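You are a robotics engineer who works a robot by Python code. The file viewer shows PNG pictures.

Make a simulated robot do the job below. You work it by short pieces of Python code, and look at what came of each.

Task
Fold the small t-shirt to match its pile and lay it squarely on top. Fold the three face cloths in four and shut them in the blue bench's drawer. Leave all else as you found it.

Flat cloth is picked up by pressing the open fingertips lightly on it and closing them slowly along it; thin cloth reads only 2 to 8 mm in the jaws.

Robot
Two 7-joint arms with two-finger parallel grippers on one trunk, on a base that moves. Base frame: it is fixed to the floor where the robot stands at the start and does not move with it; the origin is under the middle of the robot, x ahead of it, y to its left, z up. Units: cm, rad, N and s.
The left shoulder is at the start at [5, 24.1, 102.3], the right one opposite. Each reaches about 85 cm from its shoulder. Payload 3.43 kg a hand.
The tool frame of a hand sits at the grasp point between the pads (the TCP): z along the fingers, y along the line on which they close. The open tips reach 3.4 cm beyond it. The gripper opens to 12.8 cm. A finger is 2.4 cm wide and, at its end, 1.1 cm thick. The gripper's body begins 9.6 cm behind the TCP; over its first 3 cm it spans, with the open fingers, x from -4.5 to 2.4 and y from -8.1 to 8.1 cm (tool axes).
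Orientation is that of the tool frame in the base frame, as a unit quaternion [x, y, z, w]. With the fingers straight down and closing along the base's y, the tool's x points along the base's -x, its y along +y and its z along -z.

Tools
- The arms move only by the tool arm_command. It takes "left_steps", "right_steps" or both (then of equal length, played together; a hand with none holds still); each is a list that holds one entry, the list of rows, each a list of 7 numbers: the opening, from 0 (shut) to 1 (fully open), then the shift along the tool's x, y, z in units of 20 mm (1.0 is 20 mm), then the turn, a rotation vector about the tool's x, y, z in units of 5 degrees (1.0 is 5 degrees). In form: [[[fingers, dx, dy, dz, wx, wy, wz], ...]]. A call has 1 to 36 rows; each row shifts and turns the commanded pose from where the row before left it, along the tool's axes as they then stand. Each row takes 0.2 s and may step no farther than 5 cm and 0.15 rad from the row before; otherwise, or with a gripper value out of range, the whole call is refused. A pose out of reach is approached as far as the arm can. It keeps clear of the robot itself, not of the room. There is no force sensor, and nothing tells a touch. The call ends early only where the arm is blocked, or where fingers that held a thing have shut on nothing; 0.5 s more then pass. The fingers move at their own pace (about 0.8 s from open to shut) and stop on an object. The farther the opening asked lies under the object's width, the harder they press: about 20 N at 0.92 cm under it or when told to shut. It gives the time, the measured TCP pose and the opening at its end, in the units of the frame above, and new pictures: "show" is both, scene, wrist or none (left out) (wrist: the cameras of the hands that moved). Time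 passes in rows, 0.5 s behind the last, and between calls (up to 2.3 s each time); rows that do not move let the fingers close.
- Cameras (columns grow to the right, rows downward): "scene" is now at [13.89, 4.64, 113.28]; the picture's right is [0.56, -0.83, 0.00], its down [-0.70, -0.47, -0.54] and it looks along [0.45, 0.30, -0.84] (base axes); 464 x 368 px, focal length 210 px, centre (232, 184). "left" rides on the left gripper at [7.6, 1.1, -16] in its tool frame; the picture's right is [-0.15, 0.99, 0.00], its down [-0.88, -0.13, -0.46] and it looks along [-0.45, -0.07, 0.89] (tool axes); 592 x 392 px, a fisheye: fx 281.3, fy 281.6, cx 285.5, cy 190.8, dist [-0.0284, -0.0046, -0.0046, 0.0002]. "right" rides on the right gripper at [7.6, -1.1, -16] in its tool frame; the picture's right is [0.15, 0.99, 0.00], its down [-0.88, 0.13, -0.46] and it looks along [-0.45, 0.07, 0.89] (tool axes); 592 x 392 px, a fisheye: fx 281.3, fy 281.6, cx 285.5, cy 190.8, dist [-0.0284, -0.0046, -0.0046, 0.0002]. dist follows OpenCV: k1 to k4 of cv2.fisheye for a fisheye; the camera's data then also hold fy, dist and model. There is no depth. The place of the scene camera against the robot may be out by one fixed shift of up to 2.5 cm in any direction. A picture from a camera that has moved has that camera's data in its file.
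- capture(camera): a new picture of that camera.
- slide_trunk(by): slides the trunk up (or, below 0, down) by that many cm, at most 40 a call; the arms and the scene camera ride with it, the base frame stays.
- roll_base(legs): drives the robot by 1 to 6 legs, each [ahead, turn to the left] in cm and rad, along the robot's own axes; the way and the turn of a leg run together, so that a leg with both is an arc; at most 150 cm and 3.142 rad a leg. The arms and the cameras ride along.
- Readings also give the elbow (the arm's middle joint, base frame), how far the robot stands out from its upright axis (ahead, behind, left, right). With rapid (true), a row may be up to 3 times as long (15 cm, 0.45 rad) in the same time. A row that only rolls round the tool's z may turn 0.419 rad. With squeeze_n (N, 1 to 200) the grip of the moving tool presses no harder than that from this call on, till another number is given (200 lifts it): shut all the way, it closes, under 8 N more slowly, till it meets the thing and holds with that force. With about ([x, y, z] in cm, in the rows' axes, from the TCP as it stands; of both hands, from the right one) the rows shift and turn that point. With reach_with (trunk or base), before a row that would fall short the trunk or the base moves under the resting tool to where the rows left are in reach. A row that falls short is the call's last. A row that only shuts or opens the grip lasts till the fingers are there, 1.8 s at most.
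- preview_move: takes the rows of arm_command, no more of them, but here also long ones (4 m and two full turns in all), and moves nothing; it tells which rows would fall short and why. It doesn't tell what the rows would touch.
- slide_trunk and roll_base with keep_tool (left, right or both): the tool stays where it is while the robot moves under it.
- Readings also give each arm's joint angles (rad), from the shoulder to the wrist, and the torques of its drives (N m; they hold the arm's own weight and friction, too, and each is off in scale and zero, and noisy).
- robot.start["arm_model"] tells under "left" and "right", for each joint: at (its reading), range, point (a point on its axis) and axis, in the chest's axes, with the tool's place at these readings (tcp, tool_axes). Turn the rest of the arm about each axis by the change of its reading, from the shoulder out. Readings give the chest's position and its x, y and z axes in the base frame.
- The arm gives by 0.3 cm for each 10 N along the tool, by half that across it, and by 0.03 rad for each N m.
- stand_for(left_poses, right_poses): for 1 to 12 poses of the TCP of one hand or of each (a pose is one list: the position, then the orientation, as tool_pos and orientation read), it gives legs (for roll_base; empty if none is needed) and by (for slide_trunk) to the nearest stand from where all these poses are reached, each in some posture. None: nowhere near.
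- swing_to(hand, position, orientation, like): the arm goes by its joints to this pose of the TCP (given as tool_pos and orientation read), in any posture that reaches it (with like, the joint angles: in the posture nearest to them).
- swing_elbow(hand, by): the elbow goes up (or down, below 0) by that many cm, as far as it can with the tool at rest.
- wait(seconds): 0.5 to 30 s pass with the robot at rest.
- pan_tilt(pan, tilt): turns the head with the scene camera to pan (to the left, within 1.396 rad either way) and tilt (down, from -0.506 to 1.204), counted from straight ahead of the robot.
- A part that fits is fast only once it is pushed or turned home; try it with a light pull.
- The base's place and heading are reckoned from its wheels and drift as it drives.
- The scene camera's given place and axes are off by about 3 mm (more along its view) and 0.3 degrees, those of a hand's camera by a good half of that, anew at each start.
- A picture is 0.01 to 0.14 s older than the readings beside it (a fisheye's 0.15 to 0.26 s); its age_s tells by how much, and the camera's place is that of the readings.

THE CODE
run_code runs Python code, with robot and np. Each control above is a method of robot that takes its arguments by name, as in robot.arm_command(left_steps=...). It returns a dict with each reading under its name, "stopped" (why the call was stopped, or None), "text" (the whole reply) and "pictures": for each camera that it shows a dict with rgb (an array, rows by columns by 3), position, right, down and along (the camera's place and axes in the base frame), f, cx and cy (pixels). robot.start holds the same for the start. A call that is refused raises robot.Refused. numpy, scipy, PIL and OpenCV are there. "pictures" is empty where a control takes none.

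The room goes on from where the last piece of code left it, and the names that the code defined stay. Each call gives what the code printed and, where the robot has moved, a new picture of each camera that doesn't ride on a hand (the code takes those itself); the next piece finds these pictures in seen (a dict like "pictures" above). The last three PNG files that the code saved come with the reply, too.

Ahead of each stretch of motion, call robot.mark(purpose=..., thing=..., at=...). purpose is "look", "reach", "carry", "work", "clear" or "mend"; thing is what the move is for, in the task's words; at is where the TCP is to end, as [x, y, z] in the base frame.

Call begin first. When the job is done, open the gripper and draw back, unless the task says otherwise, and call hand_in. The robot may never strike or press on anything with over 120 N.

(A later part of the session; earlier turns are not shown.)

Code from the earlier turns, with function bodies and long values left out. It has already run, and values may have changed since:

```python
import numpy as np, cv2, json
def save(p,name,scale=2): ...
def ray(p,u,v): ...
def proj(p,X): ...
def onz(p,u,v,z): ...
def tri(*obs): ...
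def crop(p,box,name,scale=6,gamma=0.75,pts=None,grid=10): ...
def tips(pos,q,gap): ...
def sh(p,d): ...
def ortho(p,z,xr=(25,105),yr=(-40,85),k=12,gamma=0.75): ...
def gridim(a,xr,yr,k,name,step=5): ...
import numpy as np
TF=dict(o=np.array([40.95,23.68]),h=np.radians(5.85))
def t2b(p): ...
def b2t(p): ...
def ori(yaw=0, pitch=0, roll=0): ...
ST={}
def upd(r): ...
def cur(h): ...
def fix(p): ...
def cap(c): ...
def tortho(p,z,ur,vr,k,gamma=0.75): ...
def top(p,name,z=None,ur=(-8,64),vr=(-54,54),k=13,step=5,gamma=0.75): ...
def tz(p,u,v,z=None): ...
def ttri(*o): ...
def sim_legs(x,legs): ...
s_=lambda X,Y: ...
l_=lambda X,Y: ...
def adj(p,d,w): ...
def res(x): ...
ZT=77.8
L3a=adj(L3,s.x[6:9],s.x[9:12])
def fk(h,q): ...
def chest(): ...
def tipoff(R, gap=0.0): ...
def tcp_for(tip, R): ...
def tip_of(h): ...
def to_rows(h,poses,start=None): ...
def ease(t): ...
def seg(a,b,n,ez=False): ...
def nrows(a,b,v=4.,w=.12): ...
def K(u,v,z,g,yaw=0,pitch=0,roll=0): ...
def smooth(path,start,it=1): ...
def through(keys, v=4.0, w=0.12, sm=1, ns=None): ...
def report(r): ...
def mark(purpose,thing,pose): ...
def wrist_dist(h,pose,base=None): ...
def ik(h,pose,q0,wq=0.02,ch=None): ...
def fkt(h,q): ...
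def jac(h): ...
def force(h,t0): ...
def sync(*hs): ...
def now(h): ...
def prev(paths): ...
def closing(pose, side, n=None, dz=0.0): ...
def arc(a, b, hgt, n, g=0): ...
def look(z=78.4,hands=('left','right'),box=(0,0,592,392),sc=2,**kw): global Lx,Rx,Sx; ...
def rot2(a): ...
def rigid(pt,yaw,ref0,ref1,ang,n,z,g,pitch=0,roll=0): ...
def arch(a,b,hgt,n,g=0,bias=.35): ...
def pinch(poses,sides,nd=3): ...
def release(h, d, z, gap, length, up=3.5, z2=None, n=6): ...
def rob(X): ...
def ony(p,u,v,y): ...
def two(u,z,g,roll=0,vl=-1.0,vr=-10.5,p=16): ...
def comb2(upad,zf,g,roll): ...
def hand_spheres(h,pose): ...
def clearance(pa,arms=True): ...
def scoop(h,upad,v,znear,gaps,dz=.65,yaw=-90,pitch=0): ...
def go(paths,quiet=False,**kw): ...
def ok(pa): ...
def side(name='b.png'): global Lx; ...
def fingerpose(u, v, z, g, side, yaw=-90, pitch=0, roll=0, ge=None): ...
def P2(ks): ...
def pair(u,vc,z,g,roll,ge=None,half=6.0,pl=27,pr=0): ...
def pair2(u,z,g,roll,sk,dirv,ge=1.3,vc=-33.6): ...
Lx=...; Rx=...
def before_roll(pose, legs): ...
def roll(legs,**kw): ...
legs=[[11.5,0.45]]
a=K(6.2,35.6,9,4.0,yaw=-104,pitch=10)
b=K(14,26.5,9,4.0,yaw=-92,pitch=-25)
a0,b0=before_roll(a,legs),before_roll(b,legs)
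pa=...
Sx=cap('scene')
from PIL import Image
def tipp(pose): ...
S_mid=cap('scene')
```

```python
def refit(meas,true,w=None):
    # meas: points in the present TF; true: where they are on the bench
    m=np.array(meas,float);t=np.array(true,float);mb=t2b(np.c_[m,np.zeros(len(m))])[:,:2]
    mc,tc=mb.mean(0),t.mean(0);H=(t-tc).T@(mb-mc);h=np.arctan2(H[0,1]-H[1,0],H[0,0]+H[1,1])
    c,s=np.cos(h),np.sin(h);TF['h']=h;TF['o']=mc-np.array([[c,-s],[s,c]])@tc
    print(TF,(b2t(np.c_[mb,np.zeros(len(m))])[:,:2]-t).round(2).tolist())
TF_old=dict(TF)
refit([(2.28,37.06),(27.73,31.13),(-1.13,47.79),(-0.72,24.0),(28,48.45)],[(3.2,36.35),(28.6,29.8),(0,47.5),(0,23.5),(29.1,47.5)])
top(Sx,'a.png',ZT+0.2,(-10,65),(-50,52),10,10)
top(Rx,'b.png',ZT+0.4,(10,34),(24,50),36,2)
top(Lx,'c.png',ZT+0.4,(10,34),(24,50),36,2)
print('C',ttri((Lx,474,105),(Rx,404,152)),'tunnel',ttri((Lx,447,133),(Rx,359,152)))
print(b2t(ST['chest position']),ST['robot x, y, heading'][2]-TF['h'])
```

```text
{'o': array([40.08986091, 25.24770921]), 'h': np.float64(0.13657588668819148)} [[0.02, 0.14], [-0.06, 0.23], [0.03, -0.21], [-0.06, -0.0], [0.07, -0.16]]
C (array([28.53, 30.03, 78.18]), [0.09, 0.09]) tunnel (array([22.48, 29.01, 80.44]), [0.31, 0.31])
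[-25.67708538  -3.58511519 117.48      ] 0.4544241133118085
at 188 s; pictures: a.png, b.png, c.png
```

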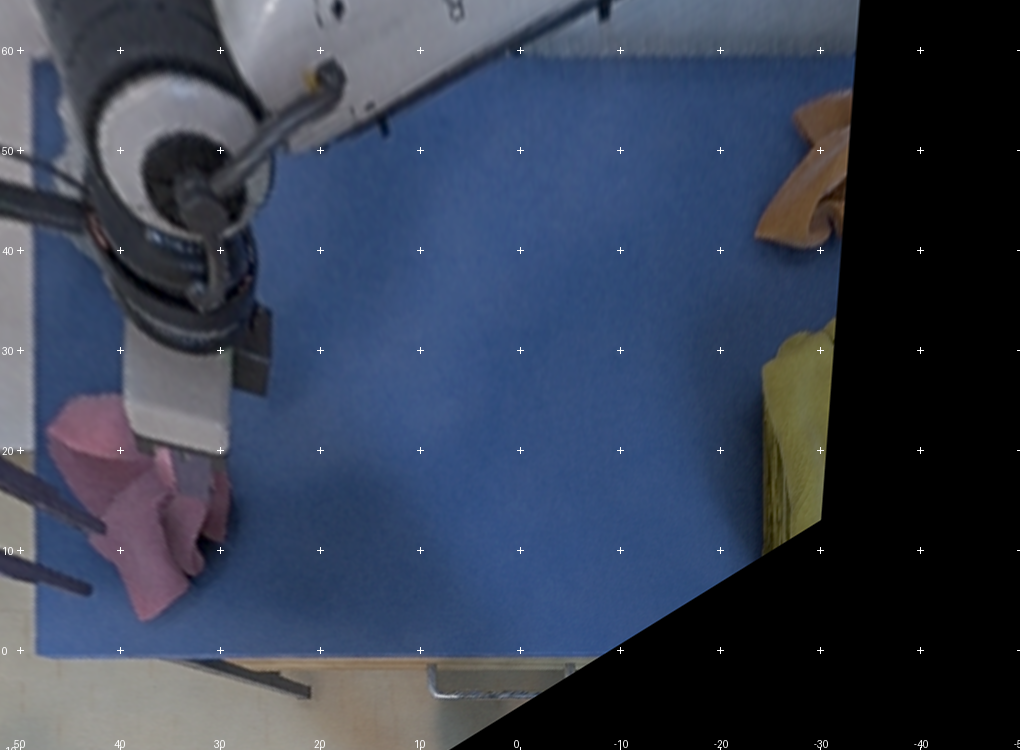

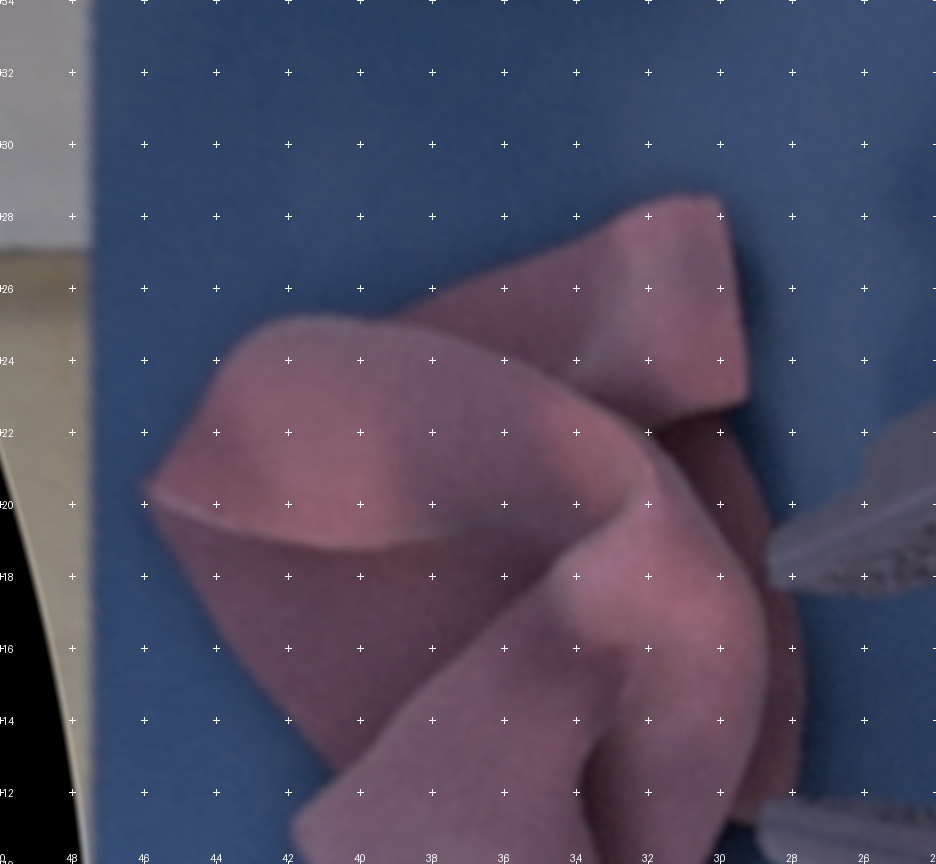

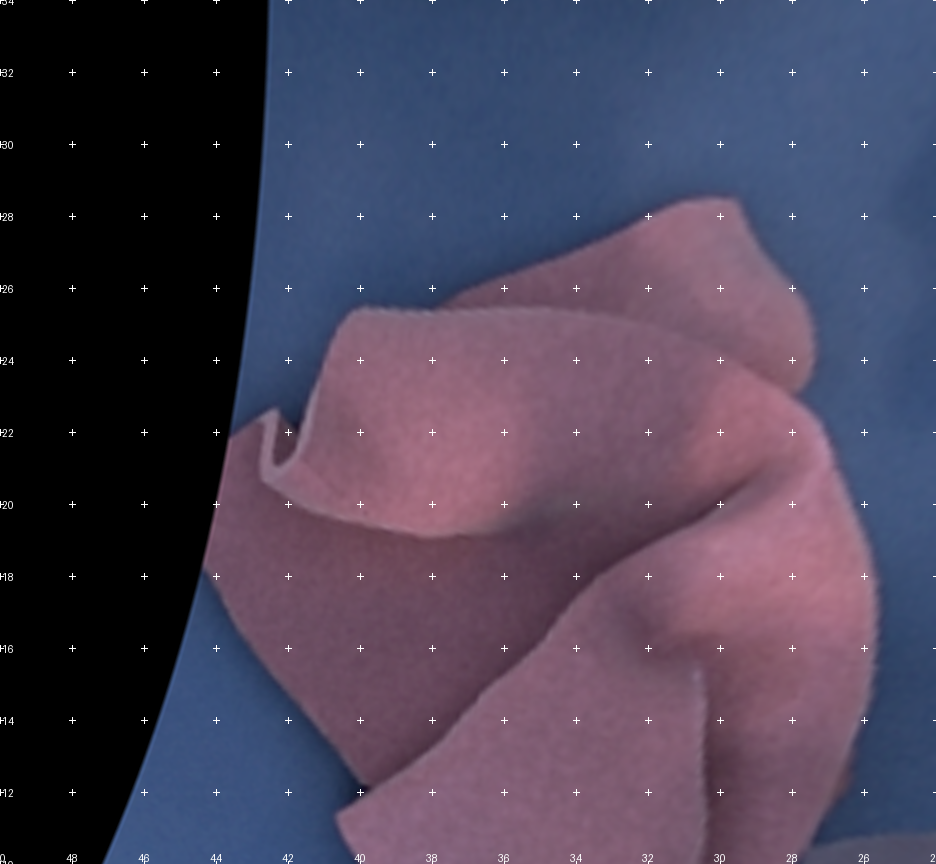

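```python
sync()
a=K(18.6,43.4,4.5,3.5,yaw=-62,pitch=4)
b=K(25.6,30.6,4.5,3.4,yaw=-105,pitch=-26)
a1=K(15,42,8,3.5,yaw=-75,pitch=6);b1=K(22.5,29,8,3.5,yaw=-101,pitch=-26)
pa=through({'left':[a1,a],'right':[b1,b]},v=3.2,w=.11)
print(len(pa['left']),clearance(pa),wrist_dist('left',a),wrist_dist('right',b))
fin={'left':[K(18.7,43.3,.3,3.5,yaw=-62,pitch=4)],'right':[K(26.2,31.8,.3,3.4,yaw=-105,pitch=-26)]}
print(ok({h:pa[h]+fin[h] for h in pa}),clearance(fin))
```

```text
8 [6.9 8.1 9.  9.5 9.8 9.6 9.2 8.8] (55.9, array([60., 25., -8.])) (54.7, array([ 53.,  -1., -10.]))
every row is in reach
True [7.8]
at 188 s; pictures: scene
```

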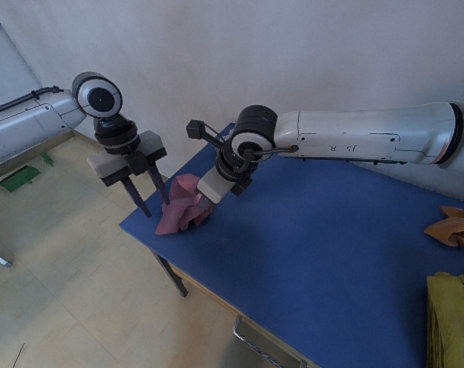

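```python
mark("reach","pink face cloth",a)
go(pa)
look(78.2)
top(Lx,'a.png',ZT+0.5,(10,34),(26,50),36,2)
crop(Rx,(200,40,380,200),'c.png',6,0.7)
crop(Lx,(190,40,390,200),'b.png',6,0.7)
top(Rx,'a2.png',ZT+0.5,(16,34),(22,42),40,2)
```

```text
t=190.1 stopped=None
 left tip [18.62 43.38  4.55] gap 3.44 q [1.28, 0.46, -1.24, 0.97, 1.3, -1.54, -1.08] elbow [-12.0, 43.0, 110.0] tq [15.8, 0.6, 5.5, 1.3, 0.1, 0.1, 0.0]
 right tip [25.58 30.58  4.49] gap 3.46 q [1.46, 0.07, -1.76, 1.06, -1.65, 0.9, 0.18] elbow [17.0, -10.0, 114.0] tq [15.8, 0.5, 6.5, -0.2, -0.1, -0.6, -0.0] 
 chest [-25.6  -3.6 117.5]
 err left [ 0.02 -0.03  0.05] 0.007
 err right [-0.03 -0.03 -0.01] 0.004
at 190 s; pictures: scene, c.png, b.png, a2.png
```

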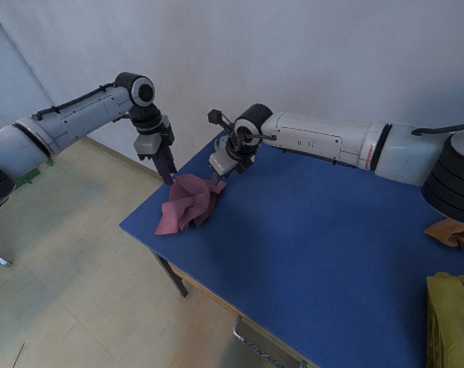

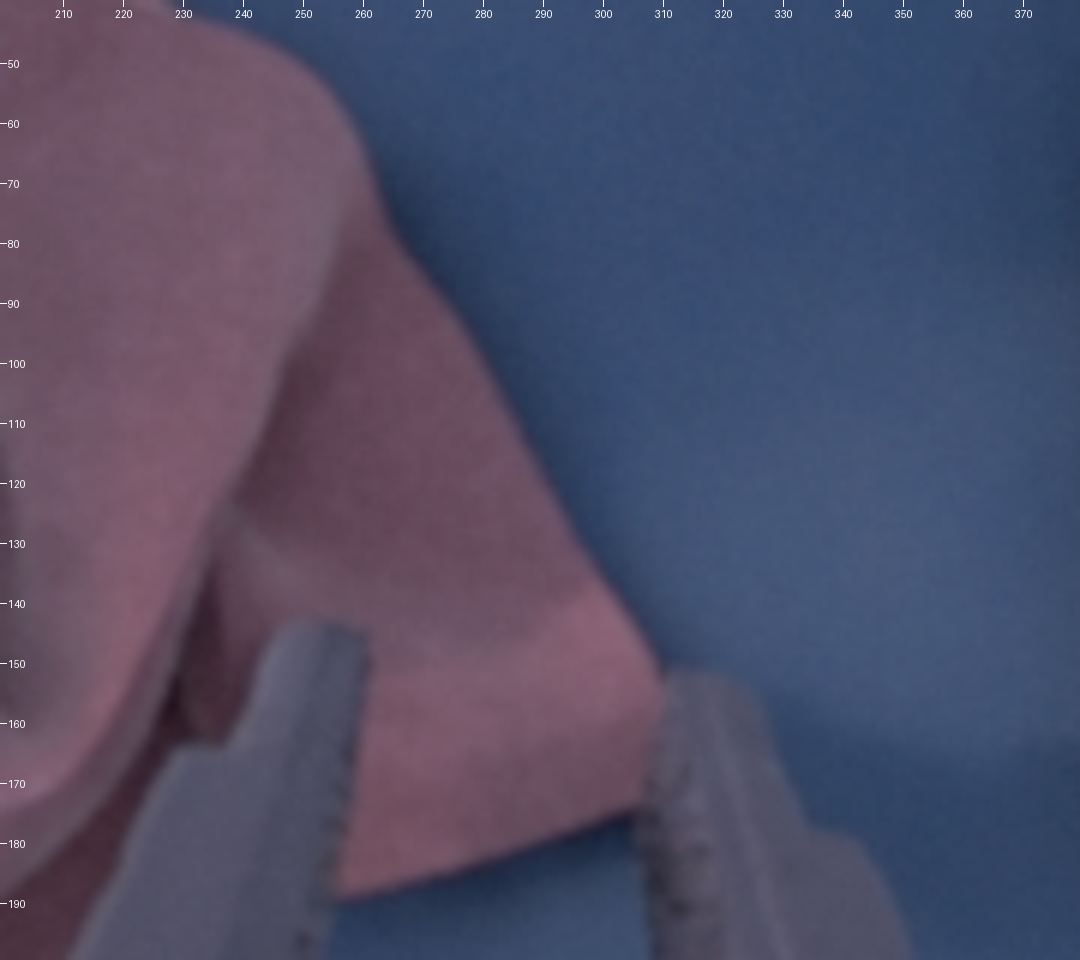

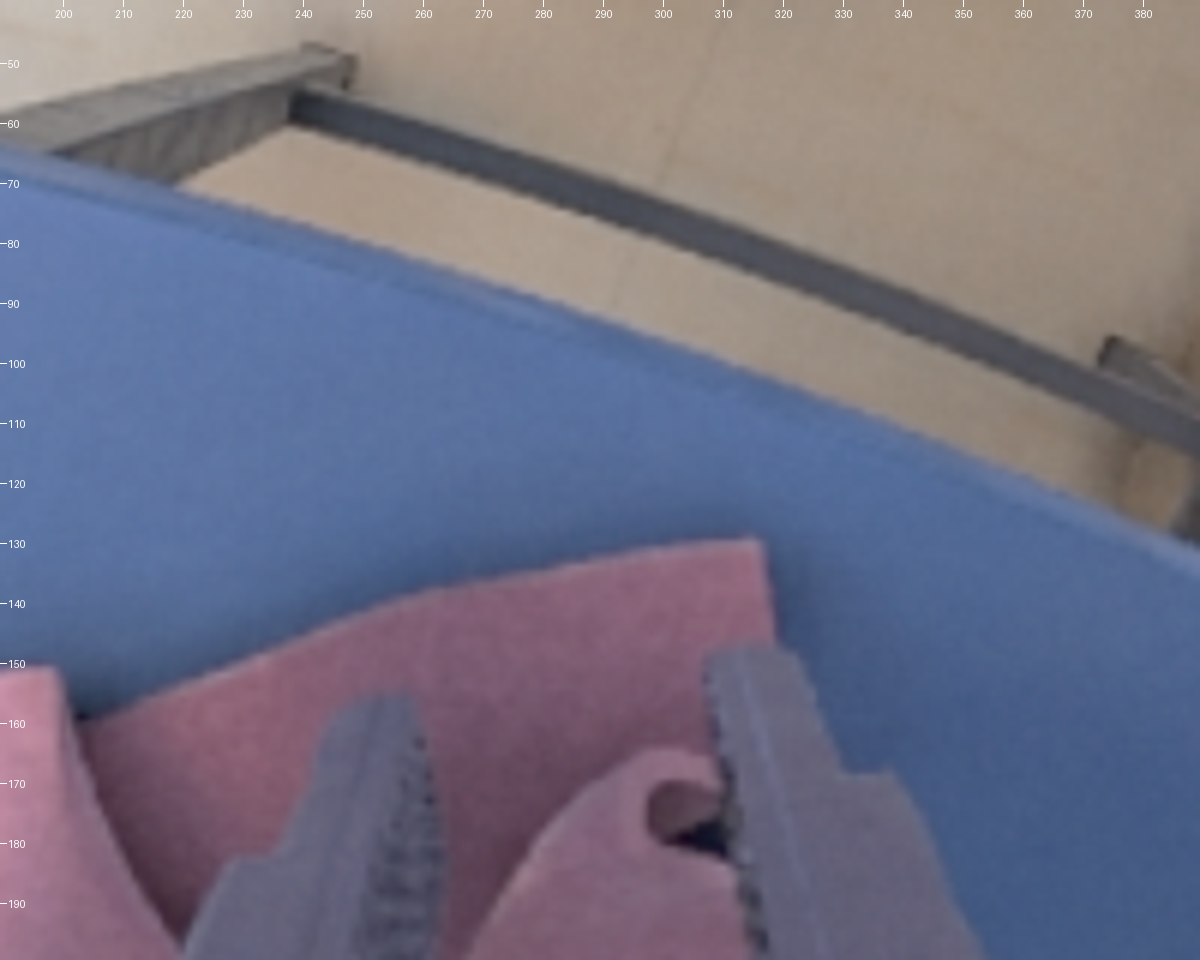

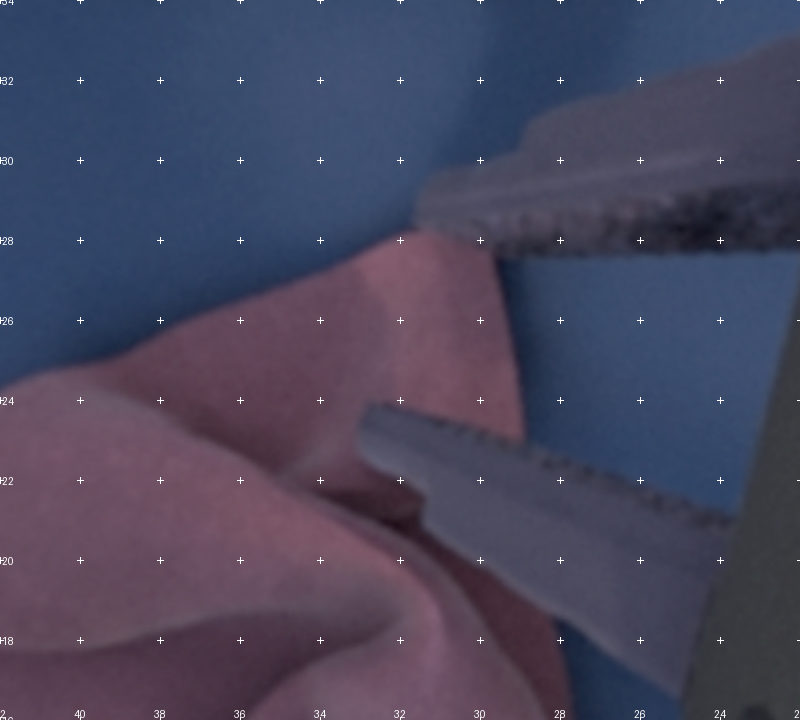

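```python
def foot(pose):
    p,R,g=pose;o=[]
    for s in(-1,1):
        o.append(np.array([p+R.apply([x,s*(g/2+t),3.4]) for x,t in((-1.15,0),(1.15,0),(1.15,1.1),(-1.15,1.1))]))
    return o
def show(p,poses,box,name,sc=6,gamma=.7):
    im=(255*(np.asarray(p['rgb'])/255.)**gamma).astype(np.uint8)[box[1]:box[3],box[0]:box[2]]
    im=cv2.resize(im,None,fx=sc,fy=sc,interpolation=cv2.INTER_CUBIC)
    for ps in poses:
        for f in foot(ps):
            uv=(proj(p,f)-np.array(box[:2])+.5)*sc
            cv2.polylines(im,[uv.round().astype(np.int32)],True,(255,255,0),1,cv2.LINE_AA)
            cv2.line(im,tuple(uv[0].round().astype(int)),tuple(uv[1].round().astype(int)),(0,255,0),2,cv2.LINE_AA)
    Image.fromarray(im).save(name)
gl=K(18.5,43.65,.3,3.5,yaw=-66,pitch=6);gr=K(26.0,31.7,.3,3.4,yaw=-100,pitch=-26)
show(Lx,[gl],(200,90,380,230),'b.png');show(Rx,[gr],(200,80,380,220),'c.png')
top(Lx,'a.png',ZT+0.5,(10,30),(32,50),40,2)
print(tz(Lx,316,129,ZT+.5),[b2t(f).round(1).tolist() for f in foot(gl)])
```

```text
[20.67 45.61 78.3 ] [[[17.4, 41.9, 78.3], [16.4, 44.0, 78.1], [15.4, 43.5, 78.1], [16.4, 41.4, 78.3]], [[20.6, 43.3, 78.3], [19.6, 45.4, 78.1], [20.6, 45.9, 78.1], [21.6, 43.8, 78.3]]]
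at 190 s; pictures: b.png, c.png, a.png
```

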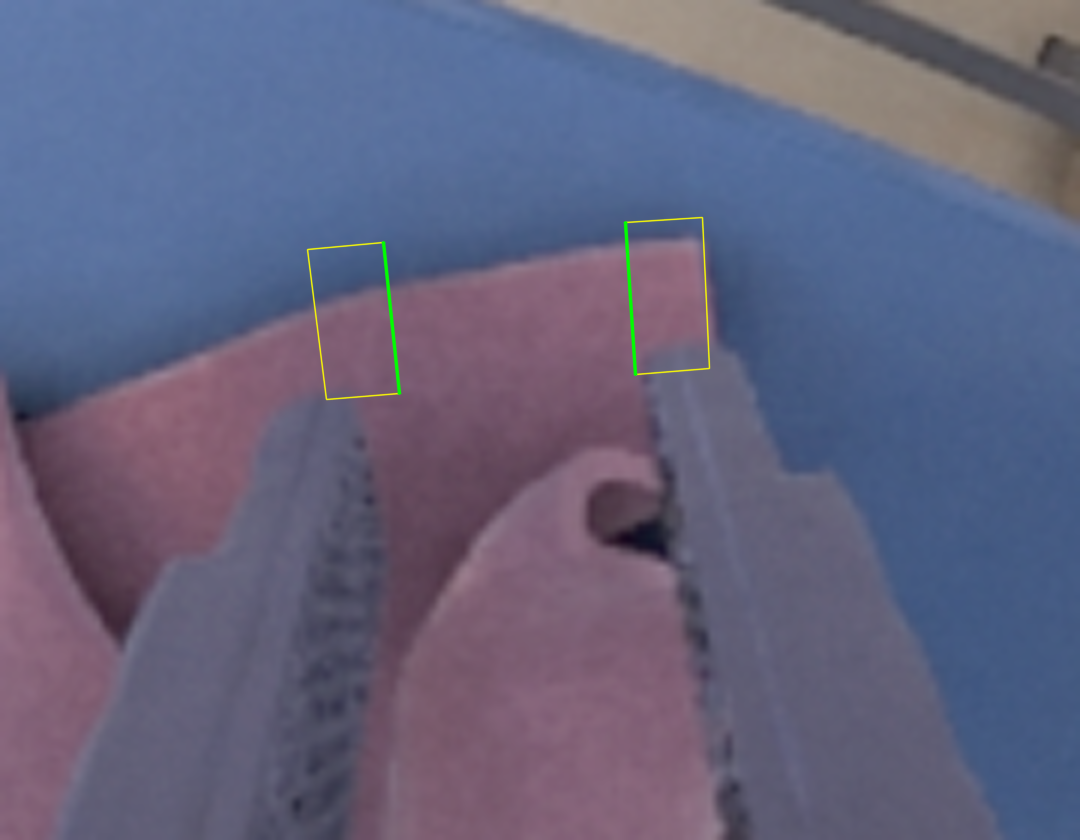

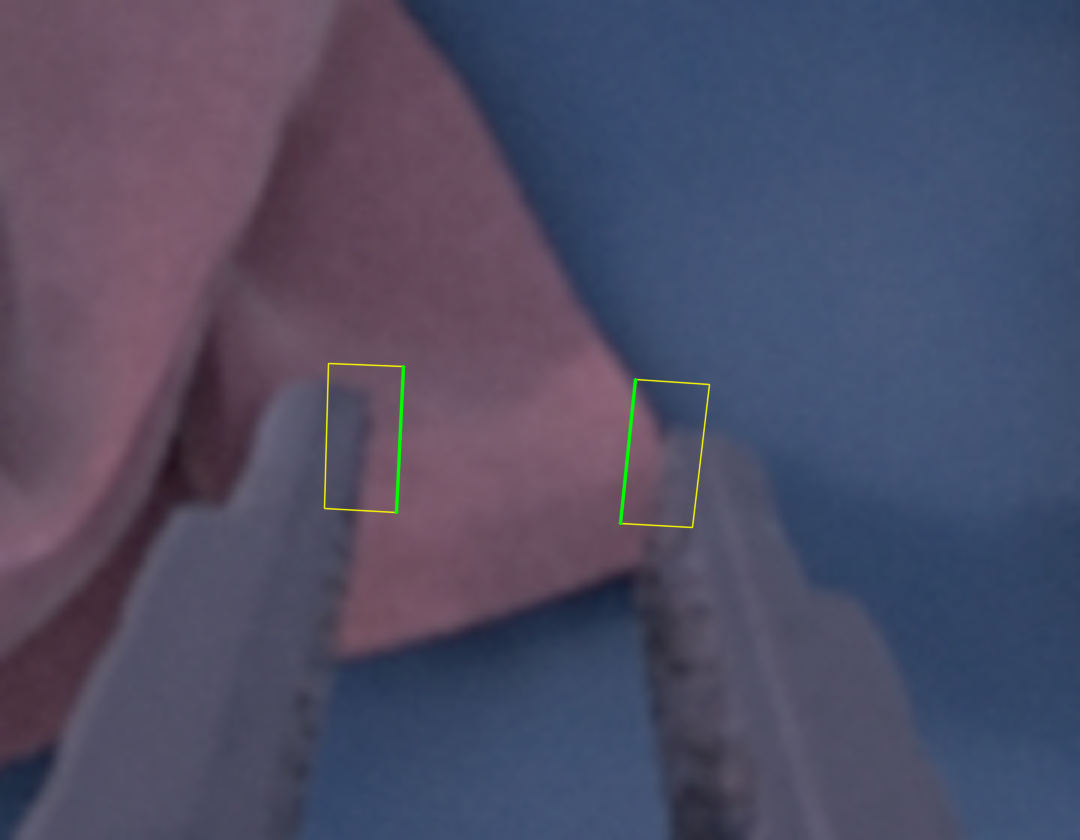

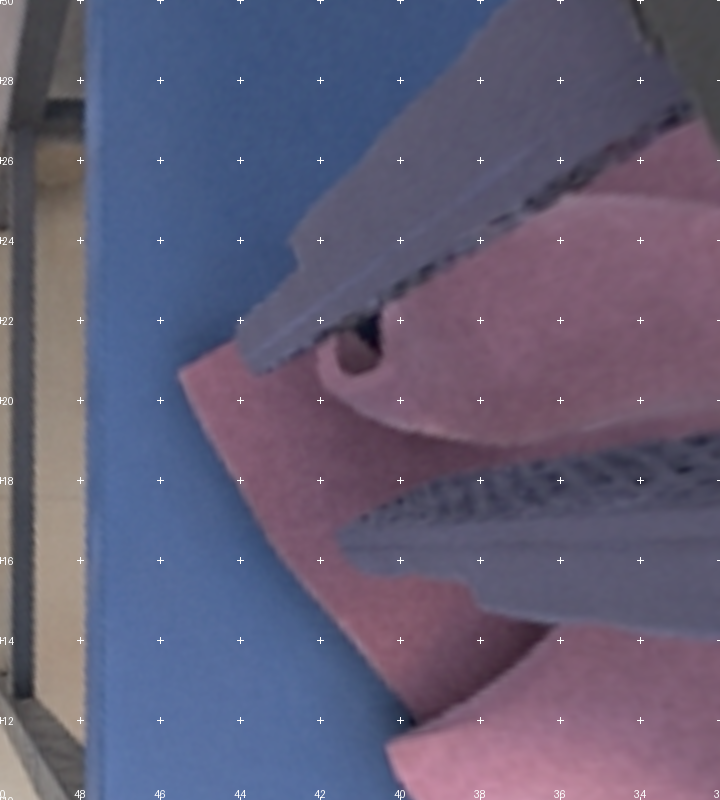

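```python
gl=K(18.45,43.65,.3,3.5,yaw=-60,pitch=-2);gr=K(25.8,31.6,.3,3.4,yaw=-97,pitch=-26)
gl1=K(18.2,44.1,1.6,3.5,yaw=-60,pitch=0);gr1=K(25.9,31.4,1.6,3.4,yaw=-98,pitch=-26)
tq0={h:np.array(ST[h+'_joint torques']) for h in('left','right')}
pa=through({'left':[gl1,gl],'right':[gr1,gr]},v=1.5,w=.1,sm=0,ns=[2,2])
mark("reach","pink face cloth",gl)
go(pa)
Lx=cap('left');Rx=cap('right')
crop(Lx,(200,90,380,230),'b.png',6,0.7);crop(Rx,(200,80,380,220),'c.png',6,0.7)
```

```text
t=191.5 stopped=None
 left tip [18.45 43.62  0.63] gap 3.42 q [1.24, 0.4, -1.3, 0.9, 1.21, -1.5, -1.02] elbow [-11.0, 42.0, 108.0] tq [14.3, -0.4, 4.3, 1.4, 0.1, 0.3, 0.1]
 right tip [25.79 31.55  0.89] gap 3.46 q [1.36, -0.0, -1.72, 0.85, -1.57, 0.87, -0.15] elbow [16.0, -8.0, 111.0] tq [10.8, -1.4, 3.5, -0.2, -0.0, -0.1, -0.1] 
 chest [-25.8  -3.7 117.5]
 err left [-0.02 -0.04  0.32] 0.009
 err right [ 0.   -0.06  0.59] 0.002
at 191 s; pictures: scene, b.png, c.png
```

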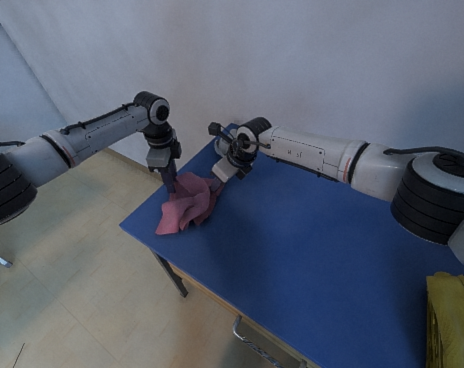

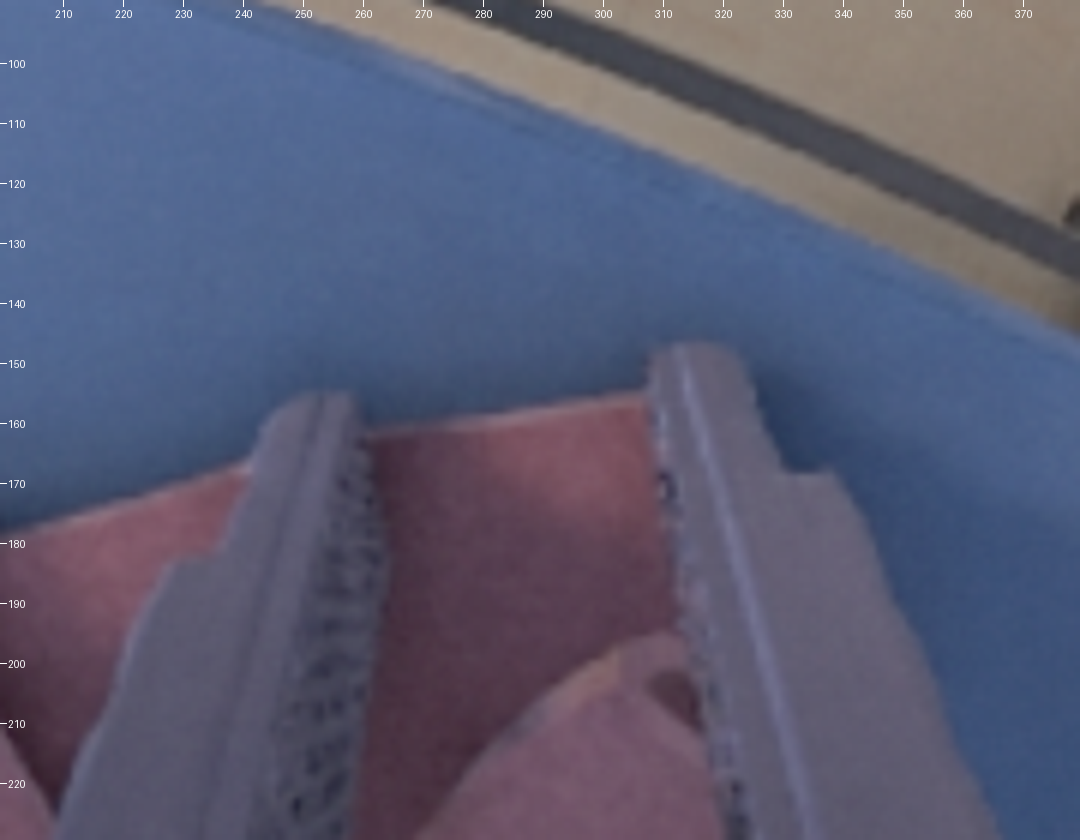

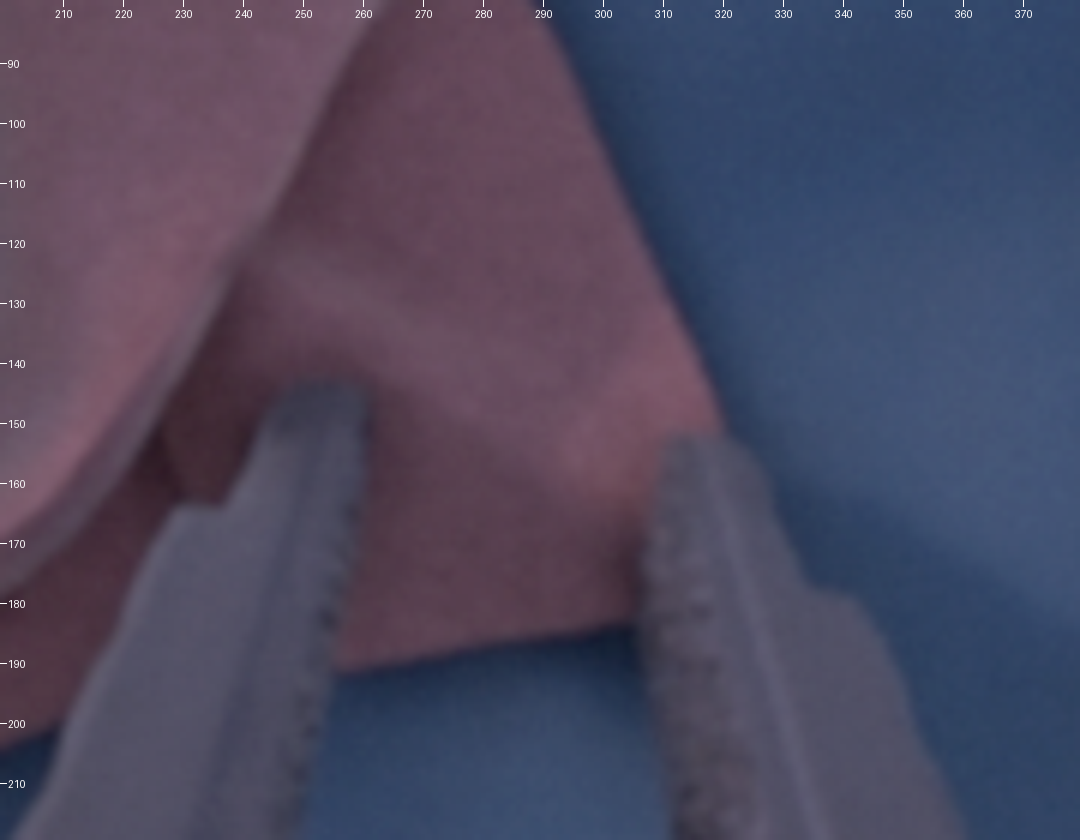

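```python
gr=K(25.8,31.6,.45,3.4,yaw=-97,pitch=-26,roll=-4.5)
gl=K(18.45,43.65,.36,3.5,yaw=-60,pitch=-2)
pa={'left':[gl]+closing(gl,-1,n=5),'right':[gr]+closing(gr,-1,n=5)}
mark("work","pink face cloth",pa['left'][-1])
go(pa)
Lx=cap('left');Rx=cap('right')
crop(Lx,(200,90,380,230),'b.png',6,0.7);crop(Rx,(200,80,380,220),'c.png',6,0.7)
```

```text
t=193.4 stopped=None
 left tip [17.28 42.92  0.63] gap 0.43 q [1.23, 0.44, -1.32, 1.0, 1.24, -1.51, -0.96] elbow [-12.0, 43.0, 108.0] tq [14.3, -1.0, 4.8, 0.6, 0.3, -0.2, 0.0]
 right tip [24.45 31.75  0.87] gap 0.39 q [1.34, -0.0, -1.68, 0.84, -1.51, 0.9, -0.19] elbow [16.0, -8.0, 110.0] tq [11.1, -1.9, 3.9, 0.1, 0.2, 0.2, -0.1] 
 chest [-25.7  -3.6 117.5]
 err left [0.11 0.05 0.26] 0.007
 err right [ 0.09 -0.04  0.41] 0.007
at 193 s; pictures: scene, b.png, c.png
```

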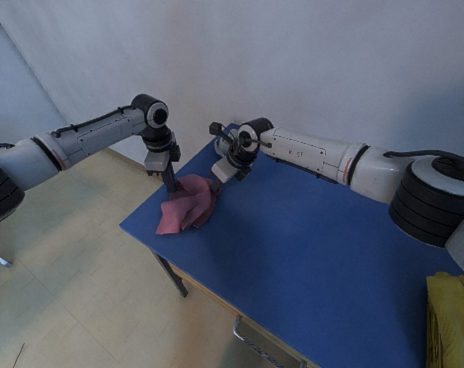

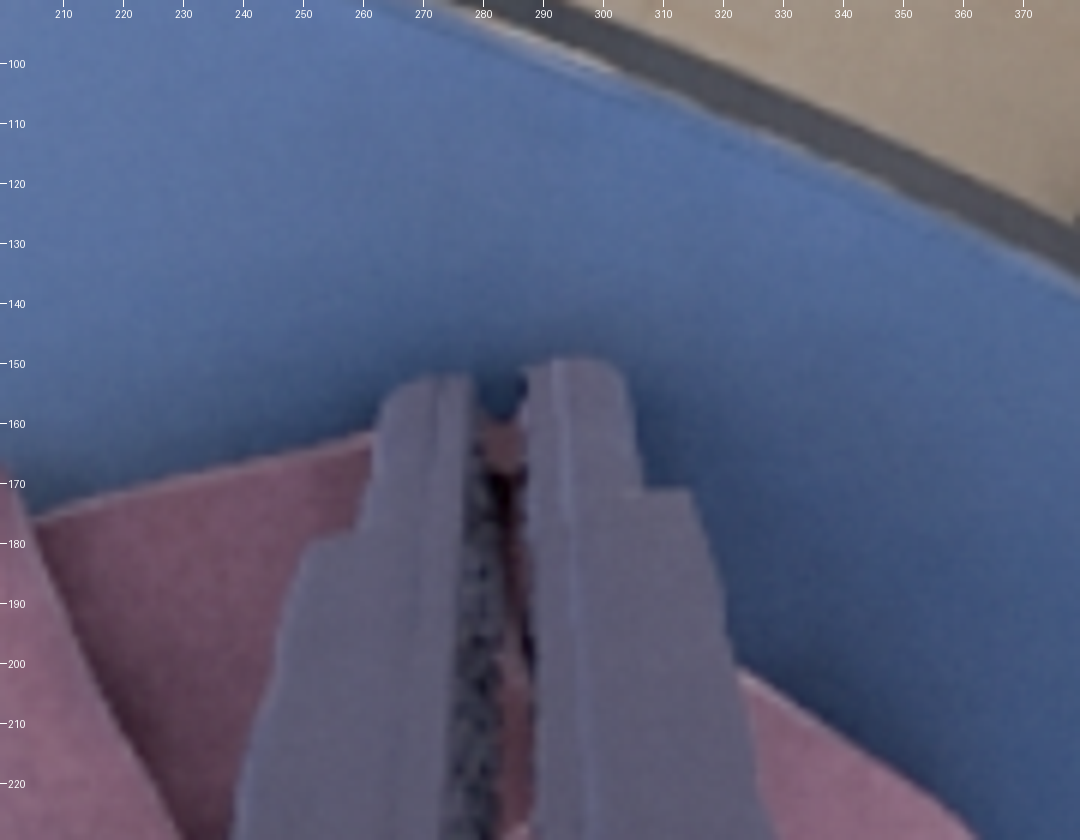

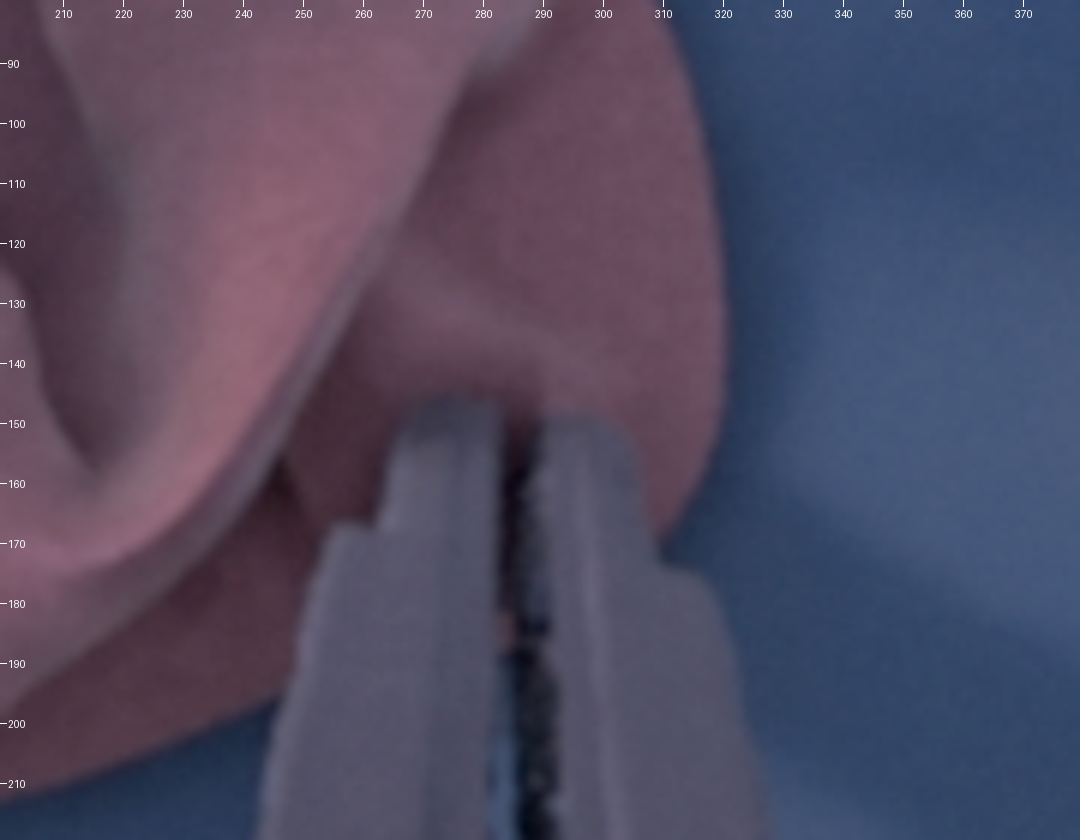

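```python
legs=[[0,-0.454]]
aL=K(31,9.8,28,0,yaw=-90,pitch=8,roll=10);bR=K(31,-9.8,28,0,yaw=-90,pitch=-12,roll=10)
a0=before_roll(aL,legs);b0=before_roll(bR,legs)
print(tipp(a0),tipp(b0),wrist_dist('left',a0),wrist_dist('right',b0))
l1=K(17.6,42.6,5,0,yaw=-60,pitch=0);r1=K(24.8,30.6,5,0,yaw=-92,pitch=-25,roll=-2)
l2=K(18.4,39.5,15,0,yaw=-62,pitch=4,roll=4);r2=K(26.6,24.5,15,0,yaw=-78,pitch=-20,roll=4)
pa=through({'left':[l1,l2,a0],'right':[r1,r2,b0]},v=3.2,w=.1)
print(len(pa['left']),clearance(pa).min())
if ok(pa):
    mark("work","pink face cloth",a0)
    go(pa)
    Sx=cap('scene');Lx=cap('left');Rx=cap('right')
    crop(Sx,(60,40,330,280),'a.png',4,0.7);crop(Lx,(0,0,592,392),'b.png',2,0.7);crop(Rx,(0,0,592,392),'c.png',2,0.7)
```

```text
[19.4 33.4 28. ] [28.  15.8 28. ] (49.9, array([52., 17., 15.])) (50.9, array([ 52., -12.,  14.]))
11 6.7
every row is in reach
t=196.0 stopped=None
 left tip [19.41 33.43 28.04] gap 0.43 q [1.58, 0.47, -1.09, 1.37, 1.43, -1.83, -0.72] elbow [-12.0, 44.0, 119.0] tq [15.2, -0.3, 6.7, 0.0, 0.0, 0.4, -0.0]
 right tip [27.95 15.79 28.12] gap 0.38 q [1.87, 0.39, -1.56, 1.31, -1.35, 1.49, -0.65] elbow [19.0, -20.0, 126.0] tq [14.7, 0.5, 6.6, -1.3, -0.2, -0.3, -0.1] 
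 chest [-25.6  -3.6 117.4]
 err left [-0.01 -0.01  0.04] 0.004
 err right [-0.06 -0.04  0.12] 0.003
at 198 s; pictures: scene, a.png, b.png, c.png
```

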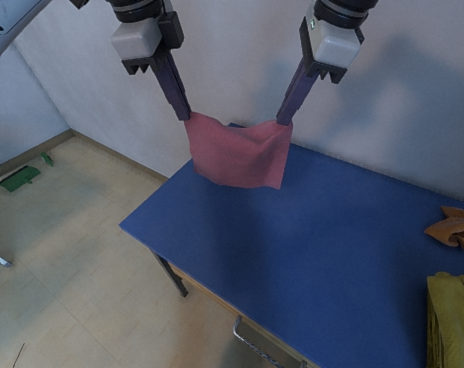

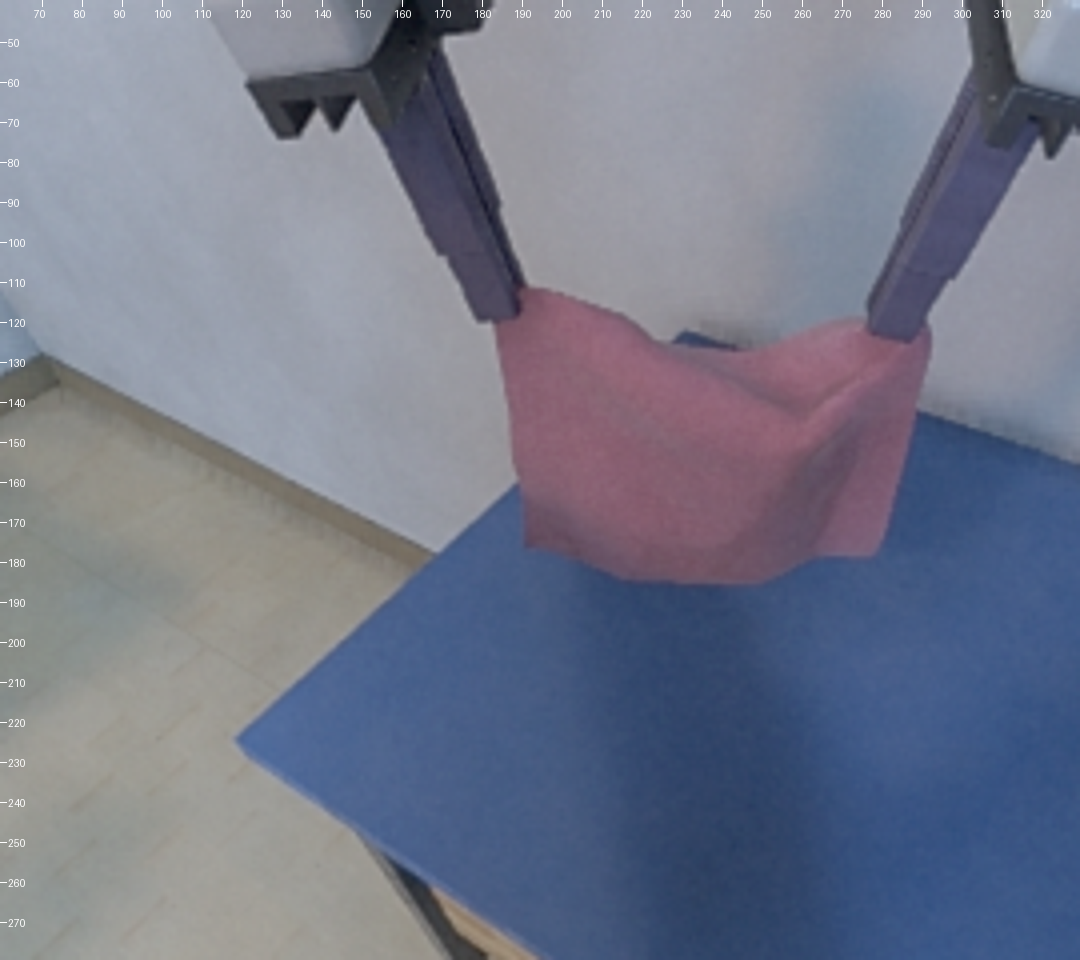

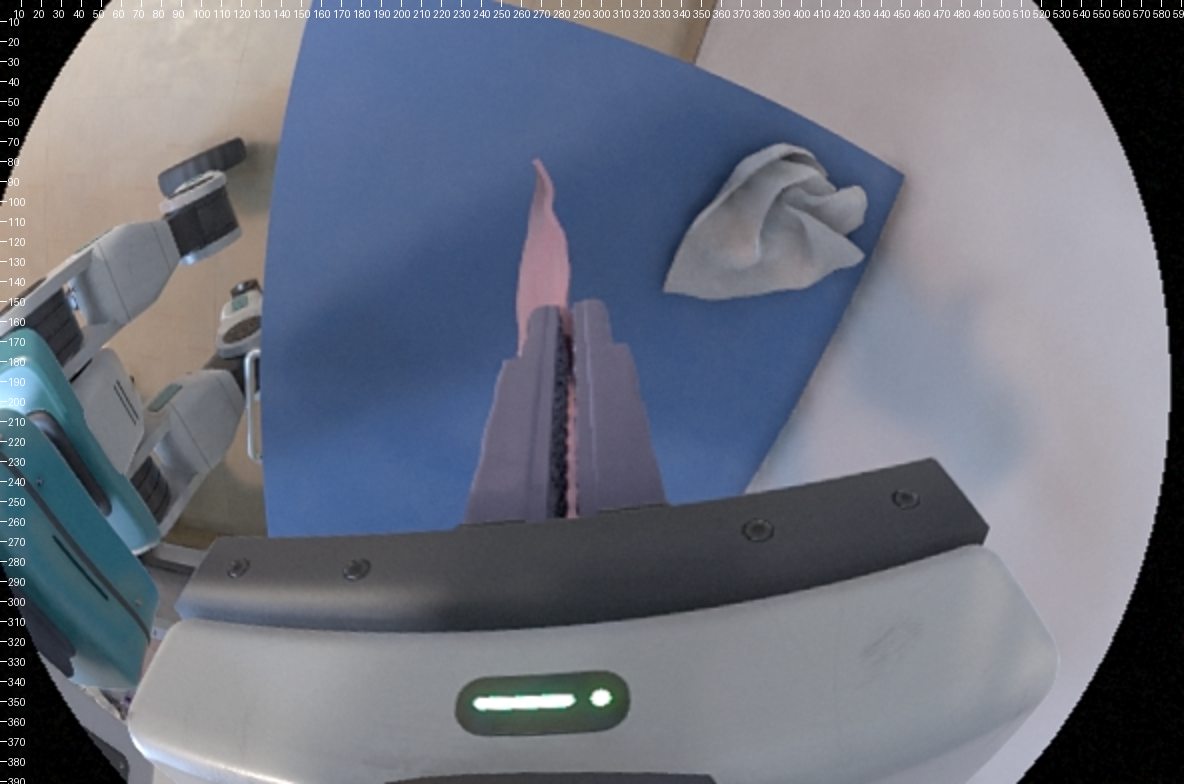

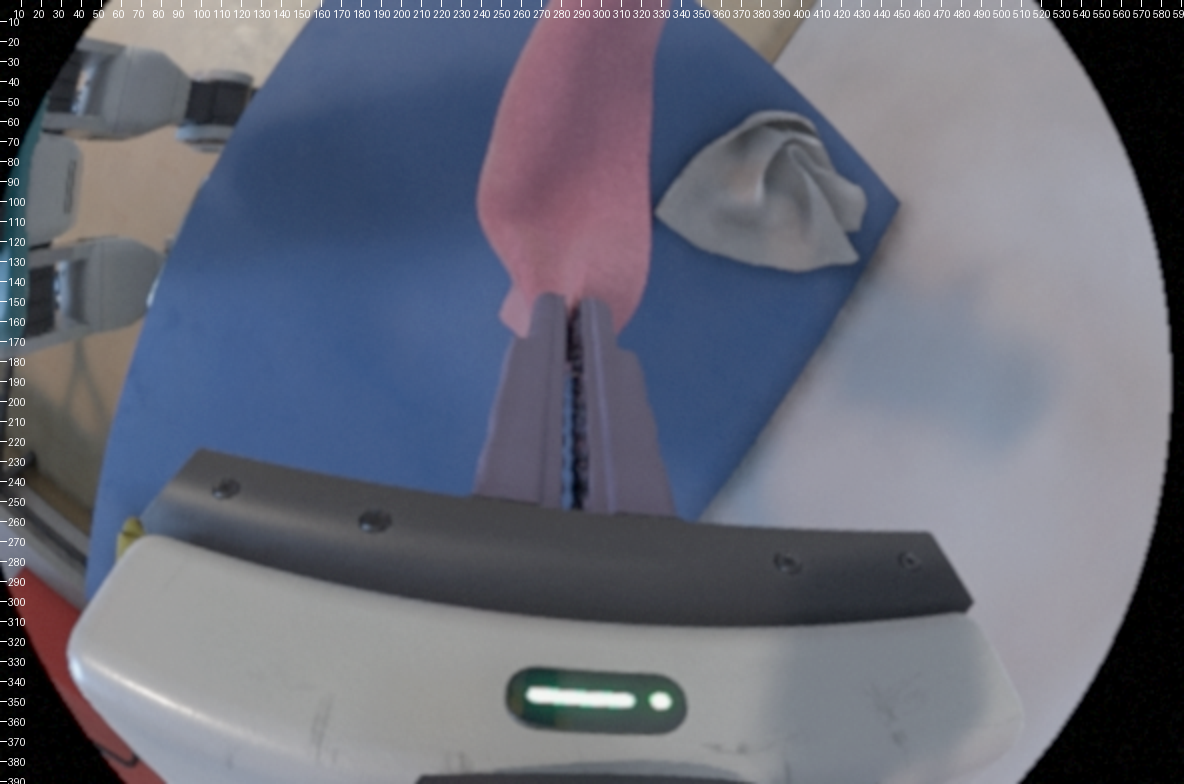

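```python
A_,e=ttri((Sx,190.5,176),(Lx,268,79.5));print(A_-[0,0,ZT],e)
D_,e=ttri((Sx,279,177.5),(Rx,249,157));print(D_-[0,0,ZT],e)
print(np.linalg.norm(A_-D_))
# top edge in the vertical plane through the hands
pl=t2b([19.41,33.43,0]);pr=t2b([27.95,15.79,0]);d=(pr-pl)/np.linalg.norm(pr-pl);n=np.cross(d,[0,0,1])
def onplane(p,px,py,off=0):
    o=np.array(p['position']);r=onz(p,px,py,0)-o;t=((pl+off*n-o)@n)/(r@n);X=o+t*r;return np.array([(X-pl)@d,X[2]-ZT]).round(1)
E=np.array([onplane(Sx,*q) for q in[(184,119),(190,111),(203,113),(215,118),(227,125),(238,127),(248,127),(258,123),(268,119),(280,119),(292,121)]]);print(E.tolist(),np.linalg.norm(np.diff(E[1:],axis=0),axis=1).sum())
print([onplane(Sx,*q).tolist() for q in[(190.5,176),(215,184),(248,185),(262,178.5),(279,177.5)]])
W_L=Lx;W_R=Rx
top(Lx,'a.png',ZT+0.5,(30,62),(20,50),28,2);top(Rx,'b.png',ZT+0.5,(30,62),(20,50),28,2)
```

```text
[19.44 36.72  8.74] [0.61, 0.61]
[27.43 13.98 13.2 ] [0.82, 0.82]
24.512023580275862
[[-1.7, 27.2], [-0.2, 29.1], [2.5, 28.8], [4.8, 27.9], [7.3, 26.4], [9.6, 26.1], [11.7, 26.2], [13.7, 27.3], [15.5, 28.3], [17.9, 28.5], [20.3, 28.2]] 21.692436311569164
[[-3.0, 9.8], [3.6, 7.3], [12.7, 8.0], [16.2, 11.0], [20.5, 11.8]]
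at 198 s; pictures: a.png, b.png
```

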